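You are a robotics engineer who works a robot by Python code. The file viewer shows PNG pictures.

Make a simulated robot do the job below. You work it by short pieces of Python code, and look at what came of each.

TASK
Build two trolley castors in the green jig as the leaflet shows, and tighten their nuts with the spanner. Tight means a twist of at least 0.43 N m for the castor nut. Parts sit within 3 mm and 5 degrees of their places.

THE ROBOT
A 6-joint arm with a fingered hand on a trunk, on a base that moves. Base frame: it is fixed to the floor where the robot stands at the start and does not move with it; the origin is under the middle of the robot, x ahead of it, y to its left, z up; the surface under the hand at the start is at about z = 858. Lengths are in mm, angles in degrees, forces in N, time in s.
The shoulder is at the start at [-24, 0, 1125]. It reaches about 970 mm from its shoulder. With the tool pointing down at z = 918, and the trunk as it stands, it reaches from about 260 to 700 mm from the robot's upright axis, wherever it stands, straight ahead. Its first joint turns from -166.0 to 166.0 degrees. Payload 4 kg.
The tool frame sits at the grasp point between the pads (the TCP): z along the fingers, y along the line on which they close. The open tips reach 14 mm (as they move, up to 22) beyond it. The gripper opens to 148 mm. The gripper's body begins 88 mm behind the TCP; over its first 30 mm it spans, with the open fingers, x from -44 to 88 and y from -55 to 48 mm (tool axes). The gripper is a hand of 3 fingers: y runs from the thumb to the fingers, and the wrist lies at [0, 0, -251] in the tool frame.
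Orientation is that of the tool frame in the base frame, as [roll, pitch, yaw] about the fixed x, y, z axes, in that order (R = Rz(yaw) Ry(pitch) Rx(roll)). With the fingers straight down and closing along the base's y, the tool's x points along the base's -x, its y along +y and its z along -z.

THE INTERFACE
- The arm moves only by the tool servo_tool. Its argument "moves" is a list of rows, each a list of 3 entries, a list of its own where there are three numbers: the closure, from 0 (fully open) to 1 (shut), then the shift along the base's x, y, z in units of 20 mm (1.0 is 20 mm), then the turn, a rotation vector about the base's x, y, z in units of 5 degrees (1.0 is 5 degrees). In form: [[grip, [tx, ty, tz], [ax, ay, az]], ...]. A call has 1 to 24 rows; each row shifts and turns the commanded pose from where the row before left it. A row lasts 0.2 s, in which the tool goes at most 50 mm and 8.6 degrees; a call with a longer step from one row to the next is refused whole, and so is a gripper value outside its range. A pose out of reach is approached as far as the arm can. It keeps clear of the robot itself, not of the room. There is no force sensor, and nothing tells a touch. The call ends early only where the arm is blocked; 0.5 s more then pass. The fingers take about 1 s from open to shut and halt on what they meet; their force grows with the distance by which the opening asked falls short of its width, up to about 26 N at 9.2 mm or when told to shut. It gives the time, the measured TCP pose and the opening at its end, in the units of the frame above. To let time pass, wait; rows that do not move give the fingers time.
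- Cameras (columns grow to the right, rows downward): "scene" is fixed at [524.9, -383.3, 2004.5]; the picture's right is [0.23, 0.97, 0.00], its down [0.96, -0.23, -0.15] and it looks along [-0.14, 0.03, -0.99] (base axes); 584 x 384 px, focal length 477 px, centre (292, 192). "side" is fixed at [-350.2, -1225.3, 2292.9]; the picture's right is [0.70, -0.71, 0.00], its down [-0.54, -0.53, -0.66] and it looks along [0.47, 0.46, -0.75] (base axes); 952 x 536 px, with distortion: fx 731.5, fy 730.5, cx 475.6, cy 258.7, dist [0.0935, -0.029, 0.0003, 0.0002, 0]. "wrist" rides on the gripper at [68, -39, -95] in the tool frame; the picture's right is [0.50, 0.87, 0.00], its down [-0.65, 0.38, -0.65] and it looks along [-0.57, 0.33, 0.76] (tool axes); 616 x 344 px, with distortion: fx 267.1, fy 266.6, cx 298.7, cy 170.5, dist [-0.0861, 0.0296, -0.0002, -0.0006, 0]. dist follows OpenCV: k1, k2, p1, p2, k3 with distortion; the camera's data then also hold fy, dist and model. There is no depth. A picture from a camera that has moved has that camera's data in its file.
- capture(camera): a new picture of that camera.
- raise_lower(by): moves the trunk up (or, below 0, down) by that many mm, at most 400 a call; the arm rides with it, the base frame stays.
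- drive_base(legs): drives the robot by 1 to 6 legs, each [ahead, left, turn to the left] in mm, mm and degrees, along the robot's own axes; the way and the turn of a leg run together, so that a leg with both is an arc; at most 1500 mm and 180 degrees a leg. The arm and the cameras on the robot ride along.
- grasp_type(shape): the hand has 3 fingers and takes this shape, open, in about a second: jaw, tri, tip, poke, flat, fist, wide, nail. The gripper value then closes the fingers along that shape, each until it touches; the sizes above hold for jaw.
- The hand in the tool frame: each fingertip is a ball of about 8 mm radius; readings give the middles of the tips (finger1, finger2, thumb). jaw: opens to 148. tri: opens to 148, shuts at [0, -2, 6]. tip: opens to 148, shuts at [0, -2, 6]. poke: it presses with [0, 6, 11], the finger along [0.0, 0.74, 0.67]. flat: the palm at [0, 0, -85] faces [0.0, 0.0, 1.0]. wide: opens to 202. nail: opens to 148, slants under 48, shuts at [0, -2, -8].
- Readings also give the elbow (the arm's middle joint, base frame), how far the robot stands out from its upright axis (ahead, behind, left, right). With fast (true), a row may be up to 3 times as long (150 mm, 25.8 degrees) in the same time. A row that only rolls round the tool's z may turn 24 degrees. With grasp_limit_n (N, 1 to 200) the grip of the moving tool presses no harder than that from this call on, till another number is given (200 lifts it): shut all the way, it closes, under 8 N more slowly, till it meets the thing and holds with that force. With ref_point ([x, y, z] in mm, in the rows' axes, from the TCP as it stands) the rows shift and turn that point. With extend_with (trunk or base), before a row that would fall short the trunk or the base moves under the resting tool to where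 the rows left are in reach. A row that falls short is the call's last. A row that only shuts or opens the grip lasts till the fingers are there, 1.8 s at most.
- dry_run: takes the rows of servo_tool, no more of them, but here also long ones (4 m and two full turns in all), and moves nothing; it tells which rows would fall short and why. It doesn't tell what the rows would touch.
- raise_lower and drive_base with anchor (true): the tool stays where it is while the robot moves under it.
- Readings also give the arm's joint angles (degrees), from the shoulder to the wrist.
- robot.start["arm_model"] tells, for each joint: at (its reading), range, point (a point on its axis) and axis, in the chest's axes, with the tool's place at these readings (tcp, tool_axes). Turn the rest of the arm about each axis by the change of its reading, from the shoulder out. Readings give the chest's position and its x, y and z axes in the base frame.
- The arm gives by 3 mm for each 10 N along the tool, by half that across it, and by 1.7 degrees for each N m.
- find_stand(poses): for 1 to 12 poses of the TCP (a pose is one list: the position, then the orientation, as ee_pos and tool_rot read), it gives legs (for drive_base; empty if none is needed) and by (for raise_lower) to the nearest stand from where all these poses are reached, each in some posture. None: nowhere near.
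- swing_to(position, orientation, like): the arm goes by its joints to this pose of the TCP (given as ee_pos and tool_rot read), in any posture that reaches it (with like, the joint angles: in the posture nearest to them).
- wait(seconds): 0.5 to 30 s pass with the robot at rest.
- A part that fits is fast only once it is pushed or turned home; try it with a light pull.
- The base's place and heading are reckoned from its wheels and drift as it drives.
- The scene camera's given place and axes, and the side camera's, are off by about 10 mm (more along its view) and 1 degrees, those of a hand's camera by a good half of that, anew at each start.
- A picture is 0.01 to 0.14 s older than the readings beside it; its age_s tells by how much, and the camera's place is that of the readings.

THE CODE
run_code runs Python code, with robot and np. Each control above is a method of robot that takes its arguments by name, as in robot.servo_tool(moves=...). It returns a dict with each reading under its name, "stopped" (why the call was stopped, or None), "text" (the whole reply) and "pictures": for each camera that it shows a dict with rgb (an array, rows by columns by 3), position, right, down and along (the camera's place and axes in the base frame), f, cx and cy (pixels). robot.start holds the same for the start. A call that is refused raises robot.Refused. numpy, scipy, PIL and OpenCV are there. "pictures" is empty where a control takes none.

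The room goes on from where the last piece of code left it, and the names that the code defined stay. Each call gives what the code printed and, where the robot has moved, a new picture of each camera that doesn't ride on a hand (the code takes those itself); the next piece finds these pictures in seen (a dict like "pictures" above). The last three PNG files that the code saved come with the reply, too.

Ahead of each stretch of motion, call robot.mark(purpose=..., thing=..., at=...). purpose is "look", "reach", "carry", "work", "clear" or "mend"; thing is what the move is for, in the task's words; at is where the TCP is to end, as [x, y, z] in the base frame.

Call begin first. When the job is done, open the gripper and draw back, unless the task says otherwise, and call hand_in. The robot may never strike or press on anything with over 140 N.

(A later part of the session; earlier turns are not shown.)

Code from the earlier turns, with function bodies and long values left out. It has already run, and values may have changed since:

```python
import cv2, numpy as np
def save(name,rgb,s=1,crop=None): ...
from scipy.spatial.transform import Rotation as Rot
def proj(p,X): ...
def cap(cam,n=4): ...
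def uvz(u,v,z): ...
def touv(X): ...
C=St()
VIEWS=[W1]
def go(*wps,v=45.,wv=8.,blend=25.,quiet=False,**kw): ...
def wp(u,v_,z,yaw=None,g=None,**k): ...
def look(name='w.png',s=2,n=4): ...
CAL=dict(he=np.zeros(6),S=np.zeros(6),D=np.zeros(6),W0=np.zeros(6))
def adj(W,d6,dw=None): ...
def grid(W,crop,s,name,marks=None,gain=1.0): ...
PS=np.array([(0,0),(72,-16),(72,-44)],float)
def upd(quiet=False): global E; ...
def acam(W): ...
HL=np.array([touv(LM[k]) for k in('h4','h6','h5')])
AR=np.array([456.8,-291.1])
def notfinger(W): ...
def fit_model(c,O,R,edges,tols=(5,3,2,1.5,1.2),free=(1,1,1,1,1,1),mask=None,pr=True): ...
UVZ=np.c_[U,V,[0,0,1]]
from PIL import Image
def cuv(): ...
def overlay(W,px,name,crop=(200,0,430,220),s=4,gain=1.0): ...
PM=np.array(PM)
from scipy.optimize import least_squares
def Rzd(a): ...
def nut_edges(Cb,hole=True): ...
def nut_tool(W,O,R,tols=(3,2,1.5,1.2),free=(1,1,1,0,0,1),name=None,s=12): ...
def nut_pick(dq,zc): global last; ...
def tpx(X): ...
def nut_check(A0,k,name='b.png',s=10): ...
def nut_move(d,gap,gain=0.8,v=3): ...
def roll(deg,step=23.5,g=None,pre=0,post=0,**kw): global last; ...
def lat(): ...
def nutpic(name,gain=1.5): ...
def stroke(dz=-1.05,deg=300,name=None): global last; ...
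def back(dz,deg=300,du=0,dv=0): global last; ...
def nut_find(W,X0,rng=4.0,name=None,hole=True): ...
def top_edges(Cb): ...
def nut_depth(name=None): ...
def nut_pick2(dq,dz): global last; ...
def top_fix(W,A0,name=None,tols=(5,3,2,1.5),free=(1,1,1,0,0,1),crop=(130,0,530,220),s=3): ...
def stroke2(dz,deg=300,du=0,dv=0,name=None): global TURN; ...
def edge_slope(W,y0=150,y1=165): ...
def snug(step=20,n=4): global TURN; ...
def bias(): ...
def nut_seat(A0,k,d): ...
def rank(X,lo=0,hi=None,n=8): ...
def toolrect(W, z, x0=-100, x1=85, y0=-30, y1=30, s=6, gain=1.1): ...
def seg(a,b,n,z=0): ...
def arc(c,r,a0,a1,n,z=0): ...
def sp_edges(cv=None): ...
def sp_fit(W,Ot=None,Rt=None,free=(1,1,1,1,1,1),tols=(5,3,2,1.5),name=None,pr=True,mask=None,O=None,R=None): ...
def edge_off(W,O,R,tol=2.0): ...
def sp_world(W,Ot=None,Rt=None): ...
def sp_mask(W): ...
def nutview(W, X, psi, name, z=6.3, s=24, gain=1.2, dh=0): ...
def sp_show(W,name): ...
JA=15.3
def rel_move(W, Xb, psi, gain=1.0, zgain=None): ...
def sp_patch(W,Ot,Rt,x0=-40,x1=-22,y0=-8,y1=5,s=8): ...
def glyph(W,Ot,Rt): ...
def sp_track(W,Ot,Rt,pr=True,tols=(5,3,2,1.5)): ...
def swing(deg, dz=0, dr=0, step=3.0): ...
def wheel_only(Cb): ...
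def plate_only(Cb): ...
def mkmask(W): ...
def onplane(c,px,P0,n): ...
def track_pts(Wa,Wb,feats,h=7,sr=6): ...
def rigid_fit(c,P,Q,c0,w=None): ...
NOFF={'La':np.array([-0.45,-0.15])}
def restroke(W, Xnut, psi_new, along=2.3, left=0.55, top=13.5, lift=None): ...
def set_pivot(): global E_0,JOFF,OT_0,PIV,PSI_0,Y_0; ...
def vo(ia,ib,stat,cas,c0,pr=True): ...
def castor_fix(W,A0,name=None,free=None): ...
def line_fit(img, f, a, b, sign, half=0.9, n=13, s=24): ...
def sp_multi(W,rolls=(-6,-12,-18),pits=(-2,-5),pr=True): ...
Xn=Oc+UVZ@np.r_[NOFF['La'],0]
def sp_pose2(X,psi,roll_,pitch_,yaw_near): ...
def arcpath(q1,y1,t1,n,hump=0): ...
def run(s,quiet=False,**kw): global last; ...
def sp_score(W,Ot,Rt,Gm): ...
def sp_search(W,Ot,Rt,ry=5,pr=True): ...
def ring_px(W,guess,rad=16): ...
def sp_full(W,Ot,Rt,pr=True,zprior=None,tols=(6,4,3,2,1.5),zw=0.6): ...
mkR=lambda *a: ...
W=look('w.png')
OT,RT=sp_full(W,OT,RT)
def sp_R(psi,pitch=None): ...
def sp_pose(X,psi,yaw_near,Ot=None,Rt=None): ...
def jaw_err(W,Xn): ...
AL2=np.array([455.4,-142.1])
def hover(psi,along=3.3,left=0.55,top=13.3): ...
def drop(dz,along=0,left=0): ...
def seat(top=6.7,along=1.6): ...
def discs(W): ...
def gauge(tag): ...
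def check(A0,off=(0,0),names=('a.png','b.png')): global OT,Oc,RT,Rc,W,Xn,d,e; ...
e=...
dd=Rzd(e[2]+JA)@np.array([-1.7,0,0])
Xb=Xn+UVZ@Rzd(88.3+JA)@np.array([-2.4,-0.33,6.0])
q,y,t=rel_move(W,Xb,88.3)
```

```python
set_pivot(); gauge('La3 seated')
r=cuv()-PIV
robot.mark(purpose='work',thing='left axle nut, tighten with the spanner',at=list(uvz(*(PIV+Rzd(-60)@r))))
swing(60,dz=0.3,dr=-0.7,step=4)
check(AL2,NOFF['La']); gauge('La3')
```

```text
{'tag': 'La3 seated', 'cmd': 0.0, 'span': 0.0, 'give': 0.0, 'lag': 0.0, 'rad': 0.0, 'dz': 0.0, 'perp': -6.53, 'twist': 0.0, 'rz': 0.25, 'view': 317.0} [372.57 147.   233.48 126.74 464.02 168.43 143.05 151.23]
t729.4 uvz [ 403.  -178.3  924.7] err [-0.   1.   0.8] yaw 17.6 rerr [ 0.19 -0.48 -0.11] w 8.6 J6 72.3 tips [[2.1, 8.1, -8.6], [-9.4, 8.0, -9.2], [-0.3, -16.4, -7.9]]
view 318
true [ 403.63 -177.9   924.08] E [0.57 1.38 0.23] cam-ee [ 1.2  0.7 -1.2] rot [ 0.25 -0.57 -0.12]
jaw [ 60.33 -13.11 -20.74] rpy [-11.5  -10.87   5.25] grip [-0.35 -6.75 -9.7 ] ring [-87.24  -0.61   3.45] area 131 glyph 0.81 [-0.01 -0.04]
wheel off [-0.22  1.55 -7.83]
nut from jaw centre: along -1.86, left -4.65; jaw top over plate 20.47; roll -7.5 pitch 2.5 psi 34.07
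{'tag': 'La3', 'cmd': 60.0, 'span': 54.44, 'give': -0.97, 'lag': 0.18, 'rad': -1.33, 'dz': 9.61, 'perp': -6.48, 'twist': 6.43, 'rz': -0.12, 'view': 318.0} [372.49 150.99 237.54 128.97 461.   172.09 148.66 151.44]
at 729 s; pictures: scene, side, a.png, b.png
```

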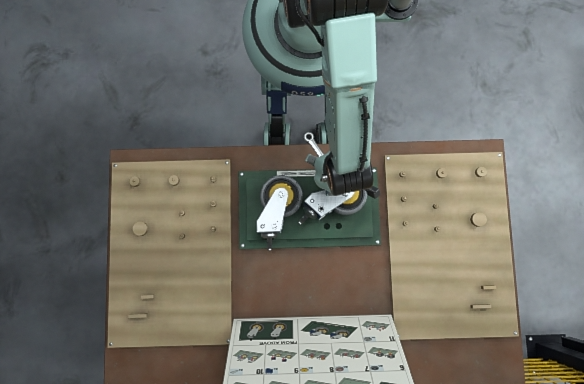

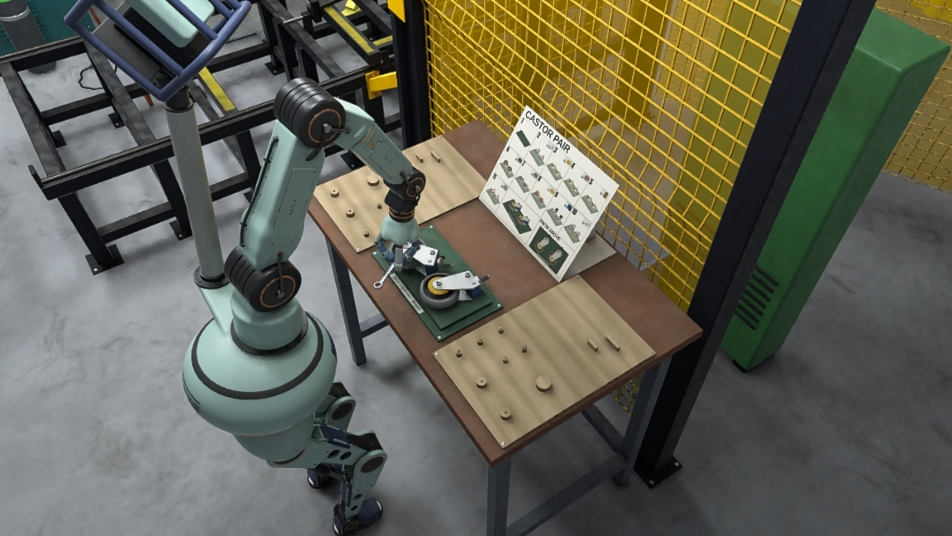

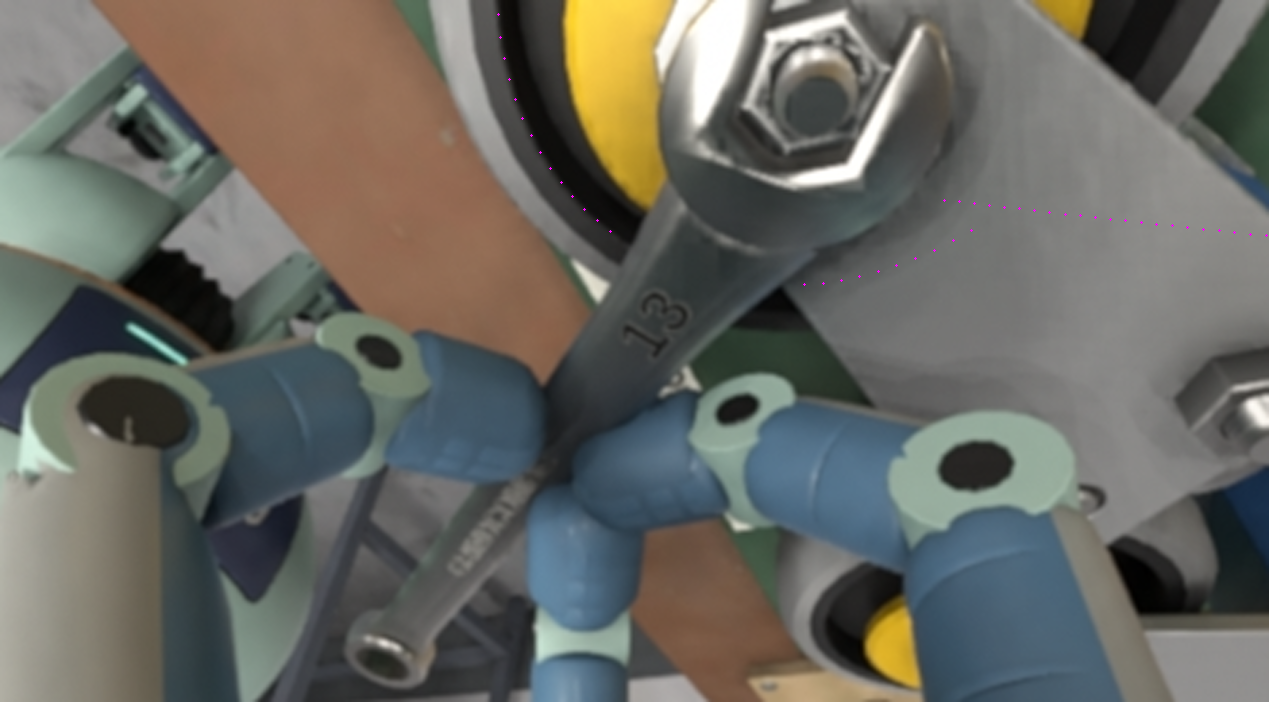

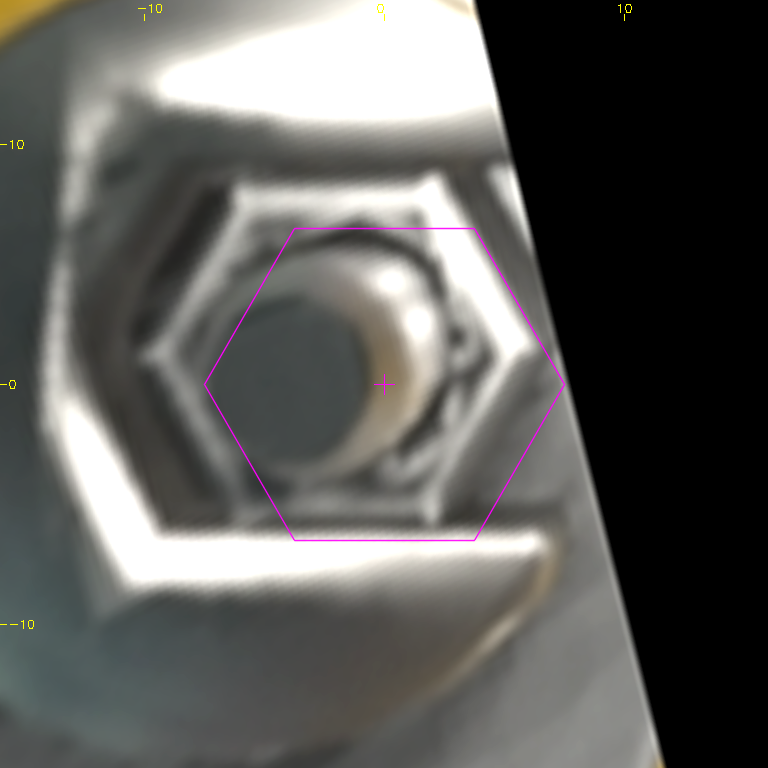

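```python
S1=cap('scene',6); S2=cap('side',6)
def crop(im,box,s,name):
    a=np.clip(im,0,255).astype(np.uint8)[box[1]:box[3],box[0]:box[2]]
    Image.fromarray(a).resize((a.shape[1]*s,a.shape[0]*s),Image.LANCZOS).save(name)
crop(S1['rgb'],(230,130,390,260),8,'a.png'); crop(S2['rgb'],(360,200,520,350),7,'b.png'); save('w.png',W['rgb'],2)
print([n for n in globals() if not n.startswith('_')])
```

```text
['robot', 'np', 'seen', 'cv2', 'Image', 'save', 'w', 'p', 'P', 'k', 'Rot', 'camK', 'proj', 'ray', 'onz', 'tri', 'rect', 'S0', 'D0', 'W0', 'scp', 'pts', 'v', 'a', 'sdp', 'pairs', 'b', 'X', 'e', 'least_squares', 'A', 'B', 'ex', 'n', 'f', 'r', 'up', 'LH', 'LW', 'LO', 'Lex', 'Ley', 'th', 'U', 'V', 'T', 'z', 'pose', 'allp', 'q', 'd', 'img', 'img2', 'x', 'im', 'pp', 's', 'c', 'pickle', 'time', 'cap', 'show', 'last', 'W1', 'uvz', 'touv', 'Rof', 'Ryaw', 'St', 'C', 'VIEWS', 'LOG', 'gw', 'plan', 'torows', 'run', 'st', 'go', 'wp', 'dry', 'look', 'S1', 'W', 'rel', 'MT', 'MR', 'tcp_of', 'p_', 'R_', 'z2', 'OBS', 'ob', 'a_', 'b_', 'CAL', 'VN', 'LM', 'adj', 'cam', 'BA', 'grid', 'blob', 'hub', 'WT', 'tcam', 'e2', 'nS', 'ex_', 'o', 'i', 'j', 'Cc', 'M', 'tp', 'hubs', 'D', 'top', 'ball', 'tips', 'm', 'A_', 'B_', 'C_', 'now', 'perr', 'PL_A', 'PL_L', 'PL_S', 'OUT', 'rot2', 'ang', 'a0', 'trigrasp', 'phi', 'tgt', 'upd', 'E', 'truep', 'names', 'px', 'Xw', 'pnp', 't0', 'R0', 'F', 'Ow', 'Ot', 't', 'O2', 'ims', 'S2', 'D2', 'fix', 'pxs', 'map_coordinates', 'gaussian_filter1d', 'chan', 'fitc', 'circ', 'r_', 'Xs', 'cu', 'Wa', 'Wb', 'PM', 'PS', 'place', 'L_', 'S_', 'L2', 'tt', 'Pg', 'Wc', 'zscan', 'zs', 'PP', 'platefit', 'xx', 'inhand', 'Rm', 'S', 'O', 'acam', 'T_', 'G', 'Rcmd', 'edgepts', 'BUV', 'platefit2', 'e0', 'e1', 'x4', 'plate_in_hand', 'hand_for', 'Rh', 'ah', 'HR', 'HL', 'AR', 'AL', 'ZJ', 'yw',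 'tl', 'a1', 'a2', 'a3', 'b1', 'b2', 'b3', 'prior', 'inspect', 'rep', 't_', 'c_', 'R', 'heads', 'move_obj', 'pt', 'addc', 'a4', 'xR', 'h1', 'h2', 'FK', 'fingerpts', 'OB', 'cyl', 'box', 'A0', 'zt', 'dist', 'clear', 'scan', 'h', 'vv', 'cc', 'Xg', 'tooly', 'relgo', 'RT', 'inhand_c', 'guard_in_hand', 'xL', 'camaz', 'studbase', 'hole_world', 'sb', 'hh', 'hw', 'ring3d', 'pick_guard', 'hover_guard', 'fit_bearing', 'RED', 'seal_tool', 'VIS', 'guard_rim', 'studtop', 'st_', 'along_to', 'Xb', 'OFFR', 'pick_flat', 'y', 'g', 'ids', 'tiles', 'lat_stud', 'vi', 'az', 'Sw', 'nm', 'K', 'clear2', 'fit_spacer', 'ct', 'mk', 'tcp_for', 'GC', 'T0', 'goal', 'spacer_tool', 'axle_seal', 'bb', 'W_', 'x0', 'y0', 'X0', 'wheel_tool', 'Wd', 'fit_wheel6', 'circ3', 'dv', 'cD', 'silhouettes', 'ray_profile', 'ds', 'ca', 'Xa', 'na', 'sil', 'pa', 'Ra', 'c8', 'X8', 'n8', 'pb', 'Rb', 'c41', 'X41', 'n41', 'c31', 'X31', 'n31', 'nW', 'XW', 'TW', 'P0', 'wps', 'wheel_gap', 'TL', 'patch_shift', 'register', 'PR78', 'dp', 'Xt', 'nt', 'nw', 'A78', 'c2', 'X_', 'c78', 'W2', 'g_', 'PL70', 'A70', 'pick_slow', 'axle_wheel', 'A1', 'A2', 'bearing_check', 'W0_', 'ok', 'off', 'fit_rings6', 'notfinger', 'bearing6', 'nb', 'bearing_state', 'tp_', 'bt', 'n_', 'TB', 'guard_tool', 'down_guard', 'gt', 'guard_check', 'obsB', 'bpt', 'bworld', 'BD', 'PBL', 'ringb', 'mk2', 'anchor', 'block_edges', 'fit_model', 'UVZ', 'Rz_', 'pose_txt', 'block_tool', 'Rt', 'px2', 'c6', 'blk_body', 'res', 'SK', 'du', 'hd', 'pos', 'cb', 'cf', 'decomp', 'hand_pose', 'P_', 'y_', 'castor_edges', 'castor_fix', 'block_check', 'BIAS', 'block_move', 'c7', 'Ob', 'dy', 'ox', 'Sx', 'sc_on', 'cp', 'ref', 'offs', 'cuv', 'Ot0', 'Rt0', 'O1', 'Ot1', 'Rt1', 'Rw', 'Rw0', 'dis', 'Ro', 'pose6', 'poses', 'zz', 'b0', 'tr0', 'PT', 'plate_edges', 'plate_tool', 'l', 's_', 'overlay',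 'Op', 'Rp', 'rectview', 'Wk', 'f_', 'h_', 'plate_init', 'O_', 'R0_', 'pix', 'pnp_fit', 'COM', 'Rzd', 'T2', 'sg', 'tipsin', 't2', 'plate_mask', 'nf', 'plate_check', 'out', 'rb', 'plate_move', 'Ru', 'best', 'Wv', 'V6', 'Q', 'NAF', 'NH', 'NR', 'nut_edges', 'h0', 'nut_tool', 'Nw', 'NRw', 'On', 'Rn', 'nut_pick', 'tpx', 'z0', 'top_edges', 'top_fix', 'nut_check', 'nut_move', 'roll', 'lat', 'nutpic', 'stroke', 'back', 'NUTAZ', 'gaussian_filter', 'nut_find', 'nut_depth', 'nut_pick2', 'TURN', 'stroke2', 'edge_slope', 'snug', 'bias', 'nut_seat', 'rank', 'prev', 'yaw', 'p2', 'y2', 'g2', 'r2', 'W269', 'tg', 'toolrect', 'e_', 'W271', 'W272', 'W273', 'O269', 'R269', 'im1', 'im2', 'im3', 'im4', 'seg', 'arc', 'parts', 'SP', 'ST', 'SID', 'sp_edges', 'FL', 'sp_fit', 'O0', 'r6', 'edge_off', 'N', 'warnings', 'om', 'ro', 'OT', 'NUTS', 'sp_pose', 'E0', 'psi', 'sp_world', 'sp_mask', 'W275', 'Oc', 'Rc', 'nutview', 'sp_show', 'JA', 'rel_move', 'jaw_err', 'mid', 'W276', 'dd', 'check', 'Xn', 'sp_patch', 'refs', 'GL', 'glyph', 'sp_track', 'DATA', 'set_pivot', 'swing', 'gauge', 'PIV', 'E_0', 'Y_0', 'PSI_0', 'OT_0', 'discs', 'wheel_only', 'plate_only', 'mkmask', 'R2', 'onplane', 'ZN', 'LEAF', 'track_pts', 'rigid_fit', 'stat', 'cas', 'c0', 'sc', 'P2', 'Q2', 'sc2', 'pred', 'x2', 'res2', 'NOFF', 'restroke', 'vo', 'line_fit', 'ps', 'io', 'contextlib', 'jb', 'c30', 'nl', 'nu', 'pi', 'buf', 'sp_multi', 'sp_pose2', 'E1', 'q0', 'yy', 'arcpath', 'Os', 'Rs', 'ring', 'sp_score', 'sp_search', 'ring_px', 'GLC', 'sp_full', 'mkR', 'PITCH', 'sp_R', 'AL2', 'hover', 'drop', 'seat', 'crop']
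at 729 s; pictures: a.png, b.png, w.png
```

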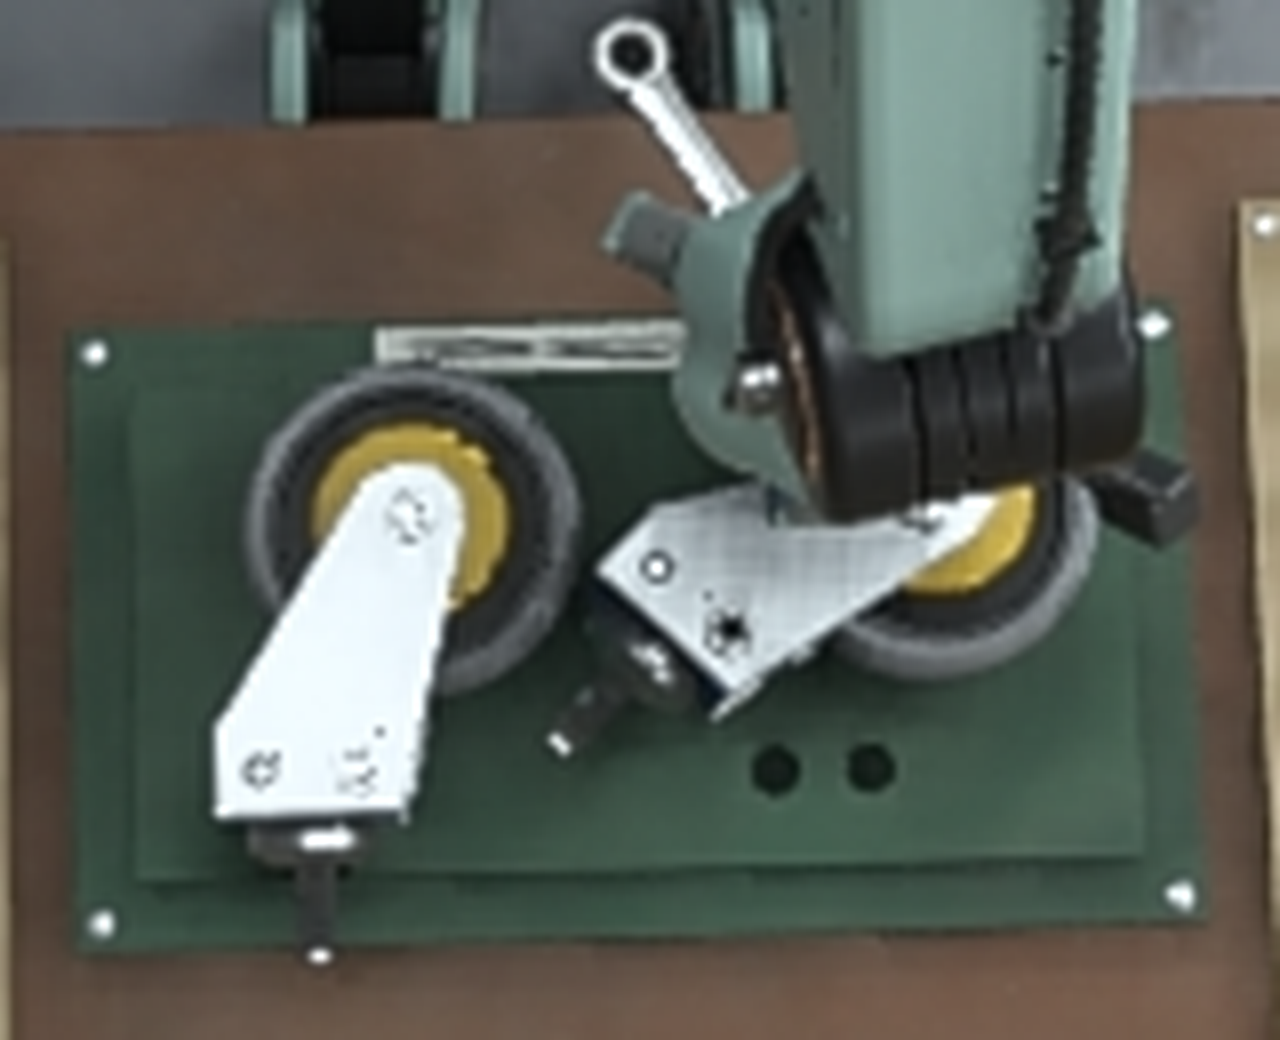

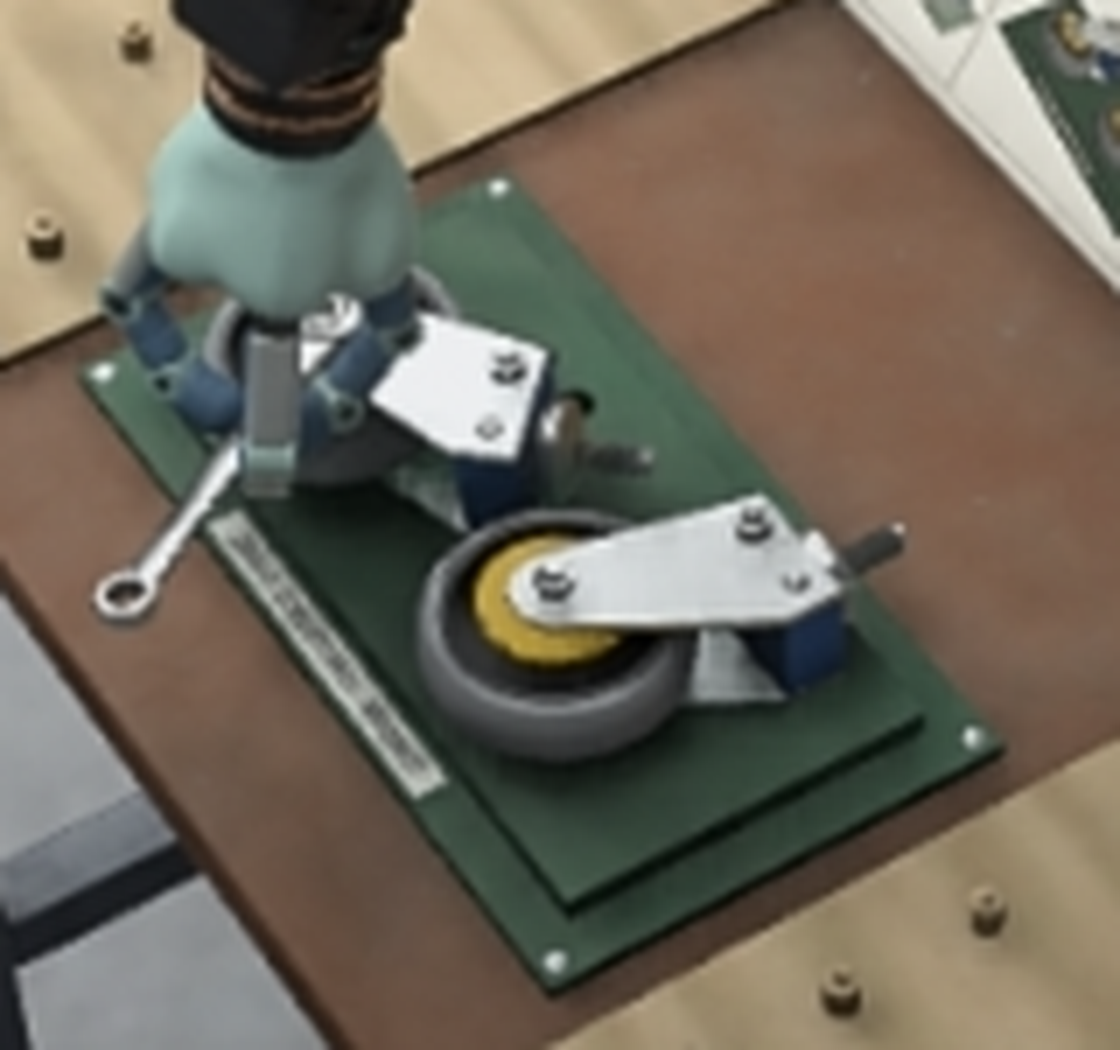

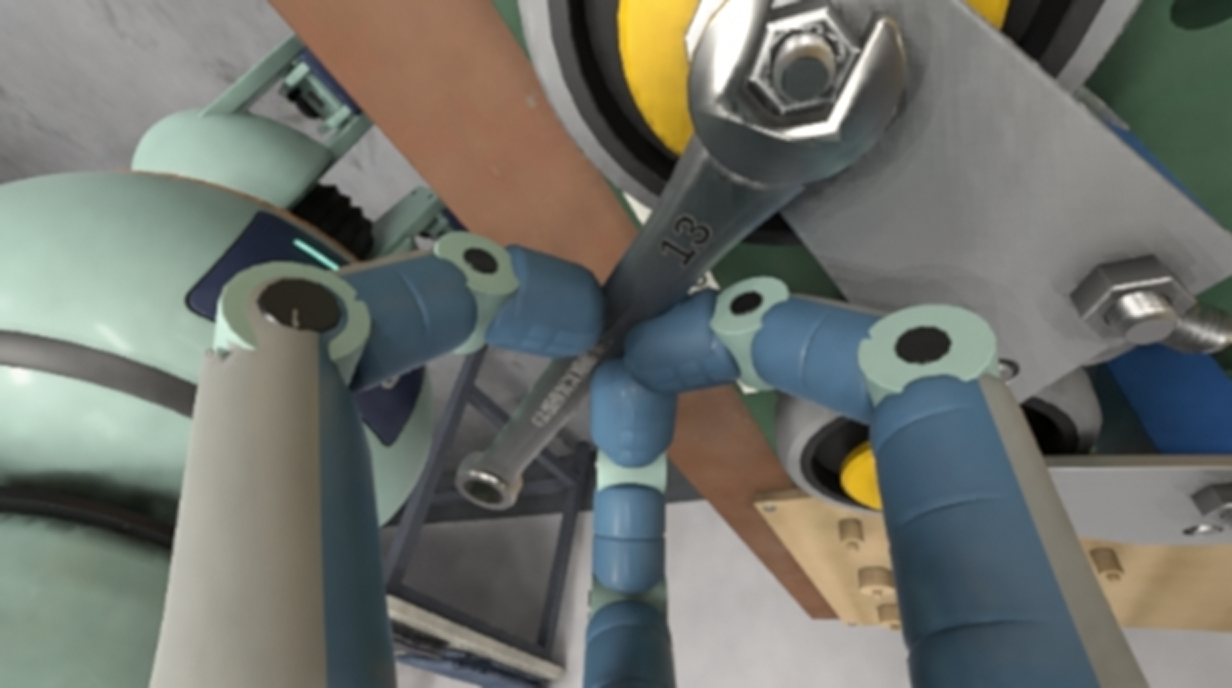

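```python
W318=VIEWS[318]; c_,p_,R_=acam(W318)
print(np.round(PM,1).tolist())
O0=uvz(456.6,-141,924); R0=UVZ@Rzd(-48)
pts=np.array([[0,0,10.8],[72,-16,10.8],[72,-44,0.5],[0,0,6.3]]); pix=np.array([[805,75],[1147,322],[1003,371],[806,62]])/2-0.25
def f(x):
    R=UVZ@Rot.from_euler('xyz',x[3:],degrees=True).as_matrix(); O=uvz(*x[:3])
    return np.r_[(proj(c_,O+pts@R.T)-pix).ravel()*np.array([1,1,1,1,1,1,.3,.3]),(x[2]-924)*.5,x[3]*.1,x[4]*.1]
r=least_squares(f,[456.6,-141,924,0,0,-48]); print(r.x.round(2),r.fun.round(1))
O=uvz(*r.x[:3]); R=UVZ@Rot.from_euler('xyz',r.x[3:],degrees=True).as_matrix()
px=proj(c_,O+top_edges(R.T@(np.array(c_['position'])-O))[0]@R.T)
overlay(W318,[px],'a.png',(200,0,616,260),3)
grid(W318,(480,90,616,240),8,'b.png',gain=1.2)
grid(W318,(330,0,470,110),8,'c.png')
```

```text
[[3.4, 15.8], [84.0, -4.0], [84.0, -56.0], [60.0, -56.0], [-10.7, -13.1], [-15.7, -3.7], [-15.7, 7.8], [-7.6, 15.2]]
[ 453.21 -137.82  920.49   -1.     -3.4   -44.2 ] [ 0.   0.3  1.2 -0.  -1.6 -0.2 -0.5  0.2 -1.8 -0.1 -0.3]
at 729 s; pictures: a.png, b.png, c.png
```

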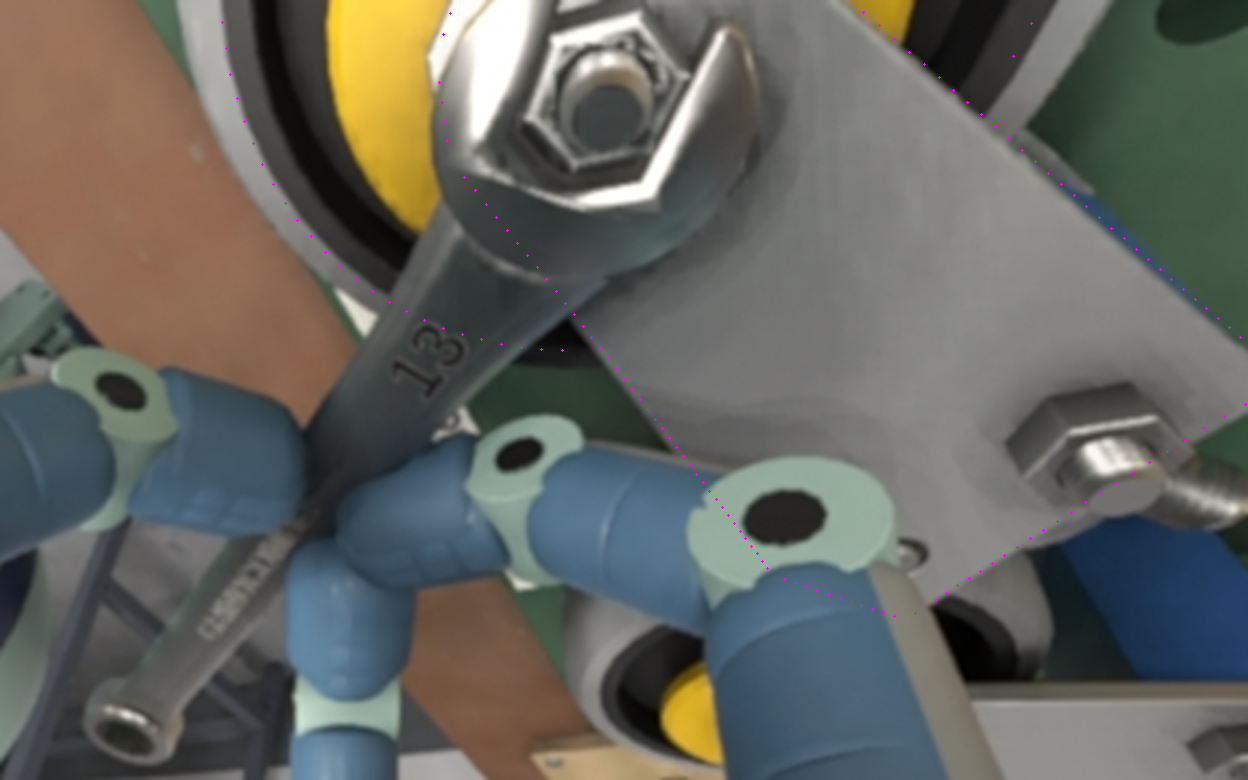

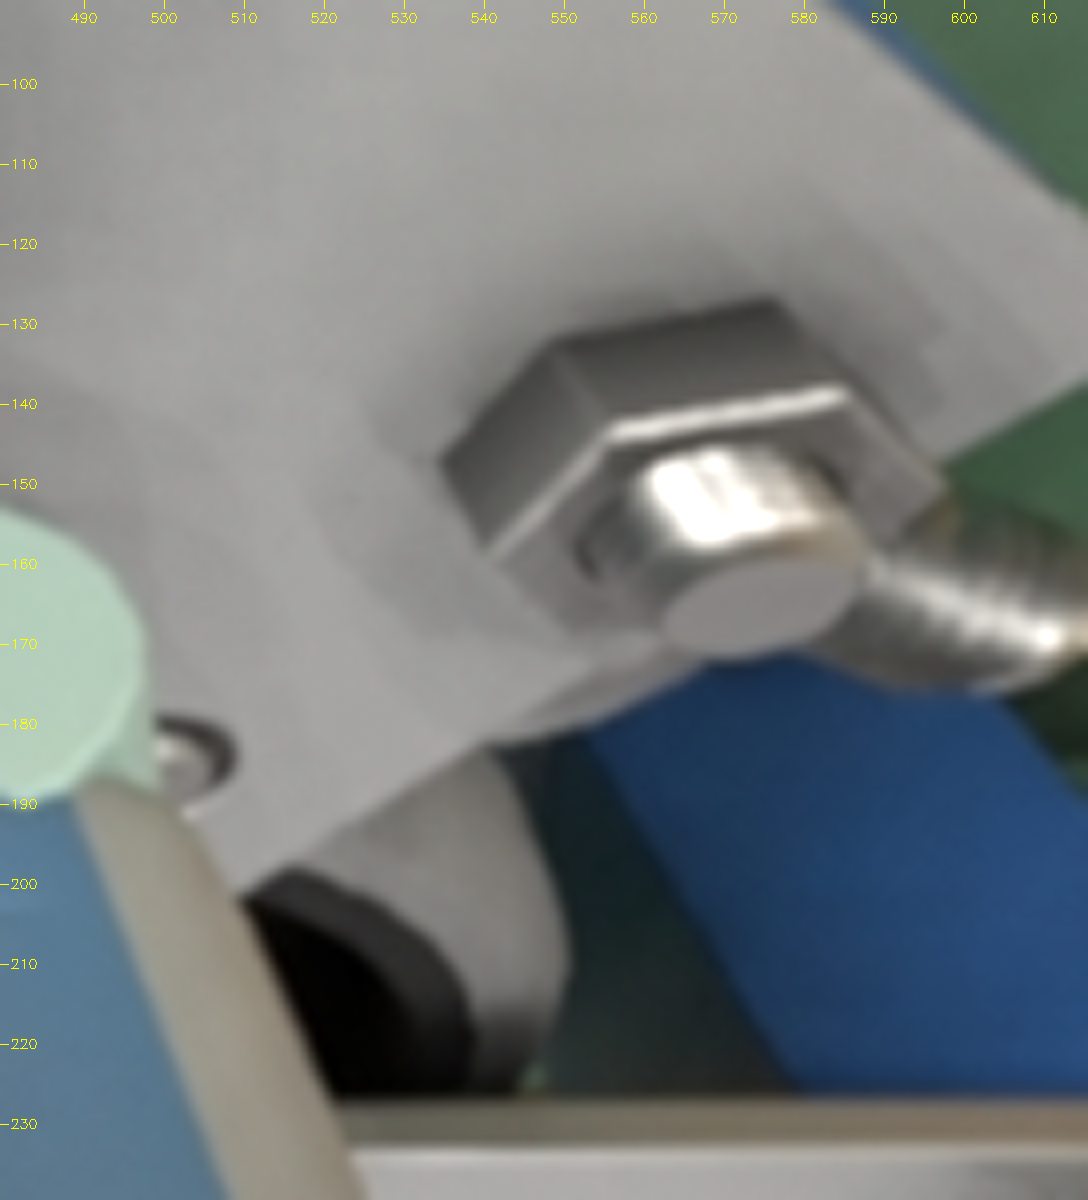

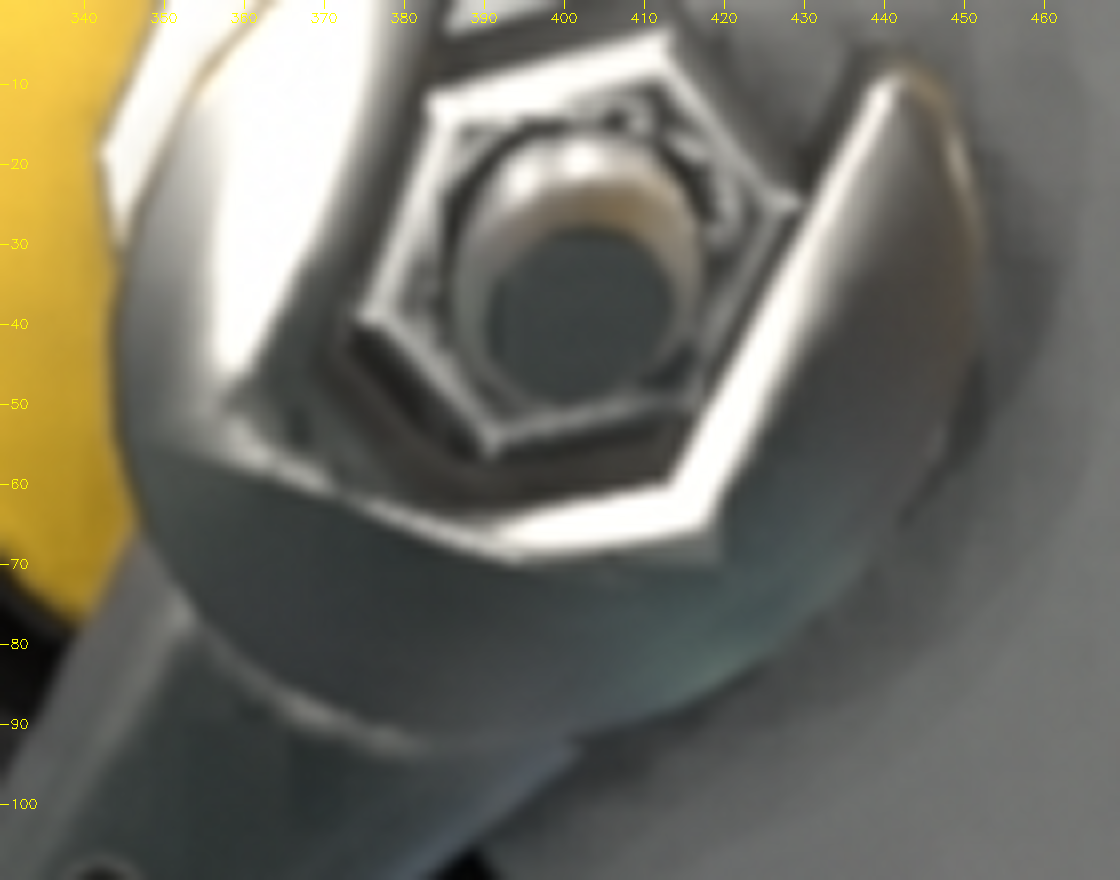

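```python
def cas_txt(O,R):
    e_=Rot.from_matrix(UVZ.T@R).as_euler('xyz',degrees=True)
    print('top',touv(O).round(2),'rpy',e_.round(2),'feet',[touv(O+R@np.r_[h,-50.4]).round(1).tolist() for h in PS])
def free_mask(W):
    nf=notfinger(W); sm=sp_mask(W)
    def m(px):
        px=np.asarray(px); x,y=px[:,0],px[:,1]
        fing=(y>117)&(x<500)&(y>117+(x-400).clip(0)*0.3)
        return sm(px)&~fing&(y<205)
    return m
mk=free_mask(W318)
O2,R2,px=fit_model(c_,O,R,top_edges,(6,4,3,2,1.5),mask=mk); cas_txt(O2,R2)
a=np.radians(np.arange(0,360,20))
ex=np.array([[h[0]+3.2*np.cos(x),h[1]+3.2*np.sin(x),10.8] for h in PS[:2] for x in a]+[[72+4.5*np.cos(x),-44+4.5*np.sin(x),0] for x in a])
holes=np.array([uvz(h[0]+7*np.cos(x),h[1]+7*np.sin(x),869.8) for h in HL for x in a])
overlay(W318,[px,proj(c_,O2+ex@R2.T),proj(c_,holes)],'a.png',(200,0,616,260),3)
cs=adj(S1,CAL['S']); cd=adj(S2,CAL['D'])
for cc_,nm,bx in ((cs,'b.png',(240,160,390,260)),(cd,'c.png',(370,220,500,330))):
    P=[proj(cc_,O_+top_edges(R__.T@(np.array(cc_['position'])-O_))[0]@R__.T) for O_,R__ in ((O2,R2),(uvz(*AR,920.2),UVZ))]
    overlay(cc_,P+[proj(cc_,holes)],nm,bx,8)
```

```text
res 0.15 51 / 210
top [ 453.06 -137.44  921.35] rpy [  0.87  -4.27 -44.7 ] feet [[456.3, -139.5, 871.1], [496.1, -201.4, 876.2], [476.4, -221.3, 875.8]]
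at 729 s; pictures: a.png, b.png, c.png
```

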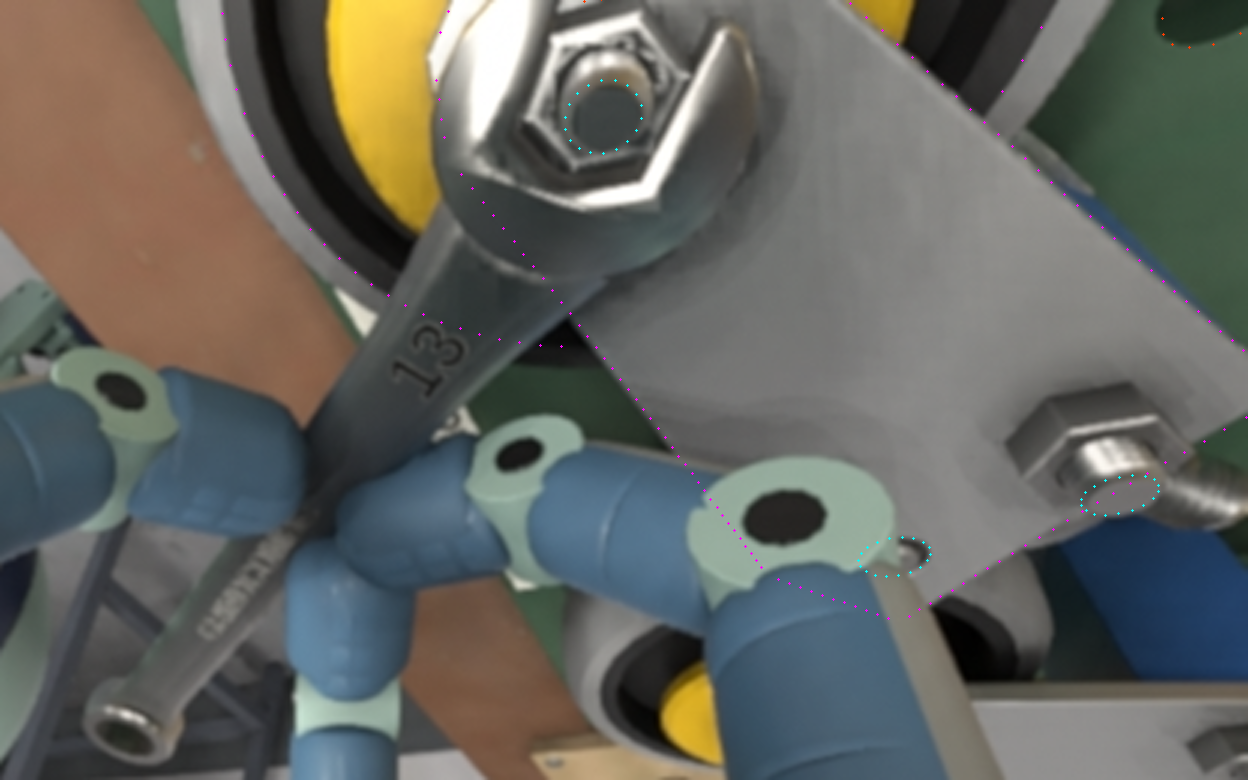

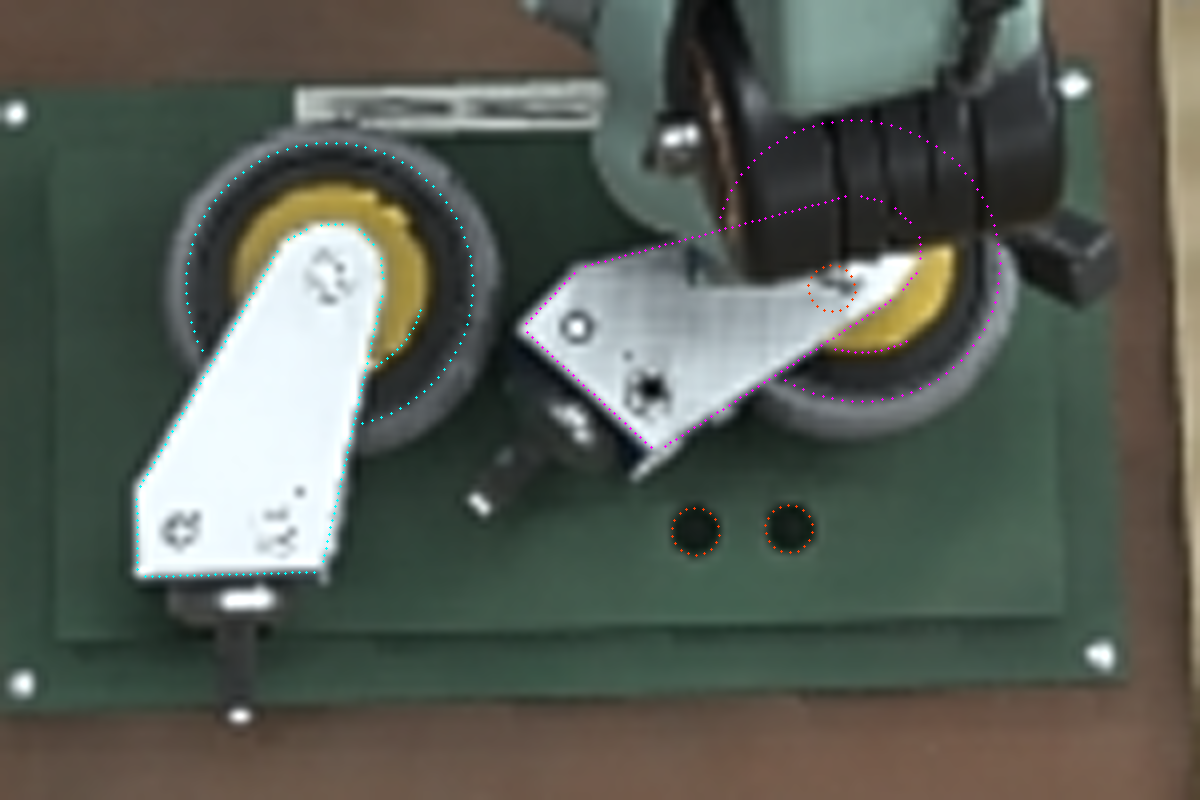

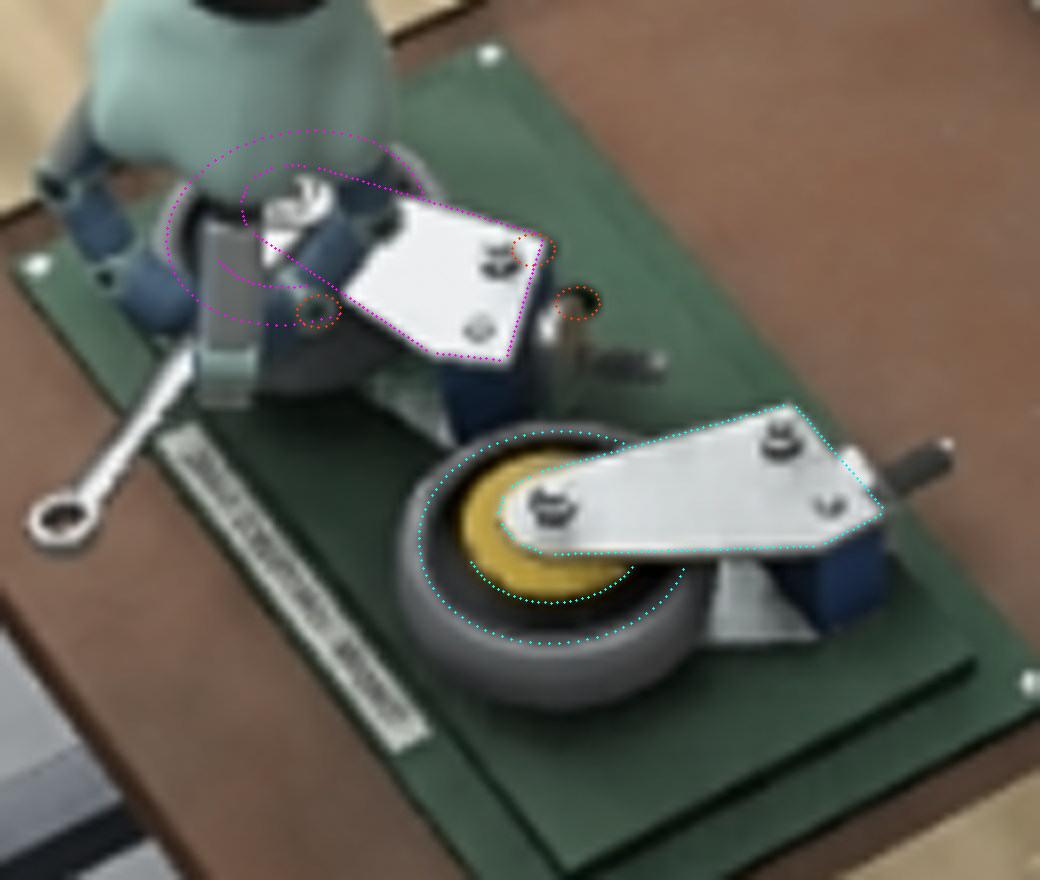

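```python
Oc,Rc=O2,R2
cor=np.array([(383.5,12),(413,5),(427,25),(416,50),(391,54.5),(375,39)])
Pn=onplane(c_,cor,Oc+Rc@[0,0,6.0],Rc[:,2]); q=(Pn-Oc)@Rc; cen=q[:,:2].mean(0); an=np.degrees(np.arctan2(*(q[:,:2]-cen).T[::-1]))
print('centre',cen.round(2),'r',np.hypot(*(q[:,:2]-cen).T).round(2),'ang',(an%60).round(1),(an%60).mean())
for zp in (-12,-10.5,-9,-7.5,-6):
    o,r_=sp_full(W318,OT,RT,zprior=zp,zw=12)
    Os,Rs=sp_world(W318,o,r_); ee=Rot.from_matrix(Rc.T@Rs@Rzd(JA)).as_euler('xyz',degrees=True)
    print('   in castor',(Rc.T@(Os-Oc)).round(2),ee.round(1),'nut in jaws',((Rs@Rzd(JA)).T@(Oc+Rc@np.r_[cen,5]-Os)).round(2))
o,r_=sp_full(W318,OT,RT,zprior=-9.7,zw=0.01)
for i in (278,279,280,285,286,288,289,291,292,310,317,318):
    Wv=VIEWS[i]; print(i,'yaw %.1f'%Wv['cmd'][1],touv(Wv['cmd'][0]).round(1),Wv['r']['width'],Wv['r']['fingertips'])
```

```text
centre [0.17 0.05] r [7.24 7.04 6.74 7.1  6.78 7.01] ang [35.2 33.2 35.8 34.8 35.5 37.3] 35.29772094234537
jaw [ 61.56 -14.82 -23.86] rpy [-11.59 -11.65   5.73] grip [  1.09  -7.96 -11.99] ring [-85.56  -1.11   2.35] area 134 glyph 0.70 [-0.05 -0.09]
   in castor [-1.1   3.19 14.45] [-3.4  2.3 94.6] nut in jaws [-2.86 -0.45 -9.61]
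jaw [ 60.68 -13.65 -21.85] rpy [-11.46 -11.17   5.41] grip [  0.07  -7.13 -10.5 ] ring [-86.73  -0.75   3.11] area 134 glyph 0.77 [-0.02 -0.07]
   in castor [-0.55  1.64 12.58] [-3.2  2.7 94.4] nut in jaws [-1.27 -0.17 -7.67]
jaw [ 59.99 -12.67 -19.76] rpy [-11.42 -10.61   5.13] grip [-0.76 -6.43 -9.  ] ring [-87.71  -0.47   3.76] area 134 glyph 0.83 [ 0.03 -0.09]
   in castor [-0.14  0.31 10.61] [-3.1  3.3 94.2] nut in jaws [ 0.05  0.   -5.63]
jaw [ 59.3  -11.73 -17.6 ] rpy [-11.6  -10.01   4.88] grip [-1.58 -5.75 -7.48] ring [-88.69  -0.17   4.37] area 134 glyph 0.87 [ 0.03 -0.07]
   in castor [ 0.21 -1.02  8.58] [-3.1  4.  94. ] nut in jaws [ 1.32  0.15 -3.5 ]
jaw [ 58.67 -10.76 -15.46] rpy [-11.65  -9.41   4.59] grip [-2.34 -5.08 -5.98] ring [-89.6    0.09   4.95] area 134 glyph 0.90 [-0.01 -0.06]
   in castor [ 0.61 -2.3   6.56] [-3.1  4.6 93.8] nut in jaws [ 2.5   0.35 -1.34]
jaw [ 58.45 -10.4  -14.7 ] rpy [-11.74  -9.2    4.49] grip [-2.61 -4.83 -5.44] ring [-89.92   0.17   5.18] area 134 glyph 0.90 [-0.03 -0.03]
278 yaw 267.9 [432.4 -75.  932.7] 8.5 [[7.7, 4.0, -8.6], [-5.3, 4.0, -7.9], [0.8, -19.1, -7.7]]
279 yaw 267.9 [433.3 -76.7 929.5] 8.5 [[6.9, 5.3, -7.6], [-5.3, 4.0, -7.9], [0.8, -19.1, -7.7]]
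280 yaw 255.9 [446.5 -73.4 929.5] 8.5 [[6.9, 3.9, -7.8], [-5.3, 4.0, -7.9], [0.8, -19.1, -7.7]]
285 yaw 191.9 [ 509.3 -101.5  930.7] 8.1 [[5.8, 4.3, -7.9], [-5.3, 4.0, -7.9], [0.7, -20.6, -7.9]]
286 yaw 193.4 [ 508.3 -100.1  934.2] 8.1 [[5.8, 4.3, -7.9], [-5.3, 4.0, -7.9], [0.7, -20.6, -7.9]]
288 yaw 253.1 [450.  -72.7 933.8] 8.4 [[5.8, 4.3, -7.9], [-5.3, 4.0, -7.9], [0.7, -20.6, -7.9]]
289 yaw 233.1 [472.5 -74.9 931.3] 8.4 [[5.8, 4.3, -7.9], [-5.3, 4.0, -7.9], [0.7, -20.6, -7.9]]
291 yaw 191.1 [ 510.5 -101.7  931.1] 8.3 [[5.8, 4.3, -7.9], [-5.3, 4.0, -7.9], [0.7, -20.6, -7.9]]
292 yaw 194.7 [508.1 -98.4 931.1] 8.3 [[5.8, 4.3, -7.9], [-5.3, 4.0, -7.9], [0.7, -20.6, -7.9]]
310 yaw 77.8 [ 461.6 -203.3  926.1] 11.5 [[3.4, 5.5, -10.2], [-9.4, 4.9, -11.0], [-0.2, -17.8, -8.2]]
317 yaw 77.6 [ 462.4 -206.6  923.6] 11.1 [[3.1, 5.9, -8.3], [-9.4, 4.9, -11.0], [-0.2, -17.8, -8.2]]
318 yaw 17.6 [ 403.1 -179.3  923.9] 8.6 [[2.1, 8.1, -8.6], [-9.4, 8.0, -9.2], [-0.3, -16.4, -7.9]]
at 729 s; pictures: none, as the robot has not moved
```

```python
OT,RT=o,r_
W=W318; c_,p_,R_=acam(W)
FOOT=np.array([456.1,-140.2])
PIV=cuv()+np.r_[FOOT,920]-touv(p_); print(PIV)
def cas_fit(W,O,R,name='a.png',tols=(6,4,3,2,1.5),free=(1,1,1,1,1,1)):
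    c_,p_,R_=acam(W); O2,R2,px=fit_model(c_,O,R,top_edges,tols,free,mask=free_mask(W)); cas_txt(O2,R2)
    a=np.radians(np.arange(0,360,20))
    ex=np.array([[h[0]+3.2*np.cos(x),h[1]+3.2*np.sin(x),10.8] for h in PS[:2] for x in a])
    holes=np.array([uvz(h[0]+7*np.cos(x),h[1]+7*np.sin(x),869.8) for h in HL[1:] for x in a])
    if name: overlay(W,[px,proj(c_,O2+ex@R2.T),proj(c_,holes)],name,(200,0,616,260),3)
    return O2,R2
def sp_in(W,Oc,Rc,zw=0.01,zp=None):
    global OT,RT
    OT,RT=sp_full(W,OT,RT,zprior=zp,zw=zw); Os,Rs=sp_world(W); ee=Rot.from_matrix(Rc.T@Rs@Rzd(JA)).as_euler('xyz',degrees=True)
    print('   jaws in castor',(Rc.T@(Os-Oc)).round(2),ee.round(1),'nut in jaws',((Rs@Rzd(JA)).T@(Oc+Rc@np.r_[0,0,5]-Os)).round(2))
r=cuv()-PIV
robot.mark(purpose='mend',thing='left castor back into its jig pockets',at=list(uvz(*(PIV+Rzd(48)@r))))
swing(-38,step=3.2)
W=look(None); upd()
ft=uvz(*FOOT,870); Rr=UVZ@Rzd(34)@UVZ.T
Oc1,Rc1=cas_fit(W,ft+Rr@(Oc-ft),Rr@Rc,tols=(12,8,6,4,3,2,1.5)); sp_in(W,Oc1,Rc1)
```

```text
[ 455.52914532 -141.57692915  919.77399382]
t732.1 uvz [ 436.7 -203.2  924.2] err [-0.7  0.4  0.3] yaw 55.6 rerr [0.68 0.07 0.2 ] w 8.5 J6 43.1 tips [[1.2, 6.6, -8.6], [-9.4, 8.0, -9.2], [-0.3, -16.4, -7.9]]
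view 319
true [ 436.91 -203.31  923.84] E [-0.48  0.27 -0.01] cam-ee [ 0.4 -0.2 -0.7] rot [0.73 0.08 0.04]
res 0.15 63 / 211
top [ 451.85 -141.26  921.53] rpy [ 1.27 -4.22 -9.69] feet [[455.7, -140.8, 871.3], [523.8, -168.6, 876.2], [519.1, -196.2, 875.6]]
jaw [ 58.48  -9.42 -15.22] rpy [-11.64  -9.55   3.41] grip [-2.62 -5.   -5.59] ring [-89.94  -1.65   5.55] area 138 glyph 0.92 [-0.03  0.01]
   jaws in castor [ 0.86 -2.69  5.98] [-2.9  4.7 95.8] nut in jaws [ 2.83  0.62 -0.72]
at 732 s; pictures: scene, side, a.png
```

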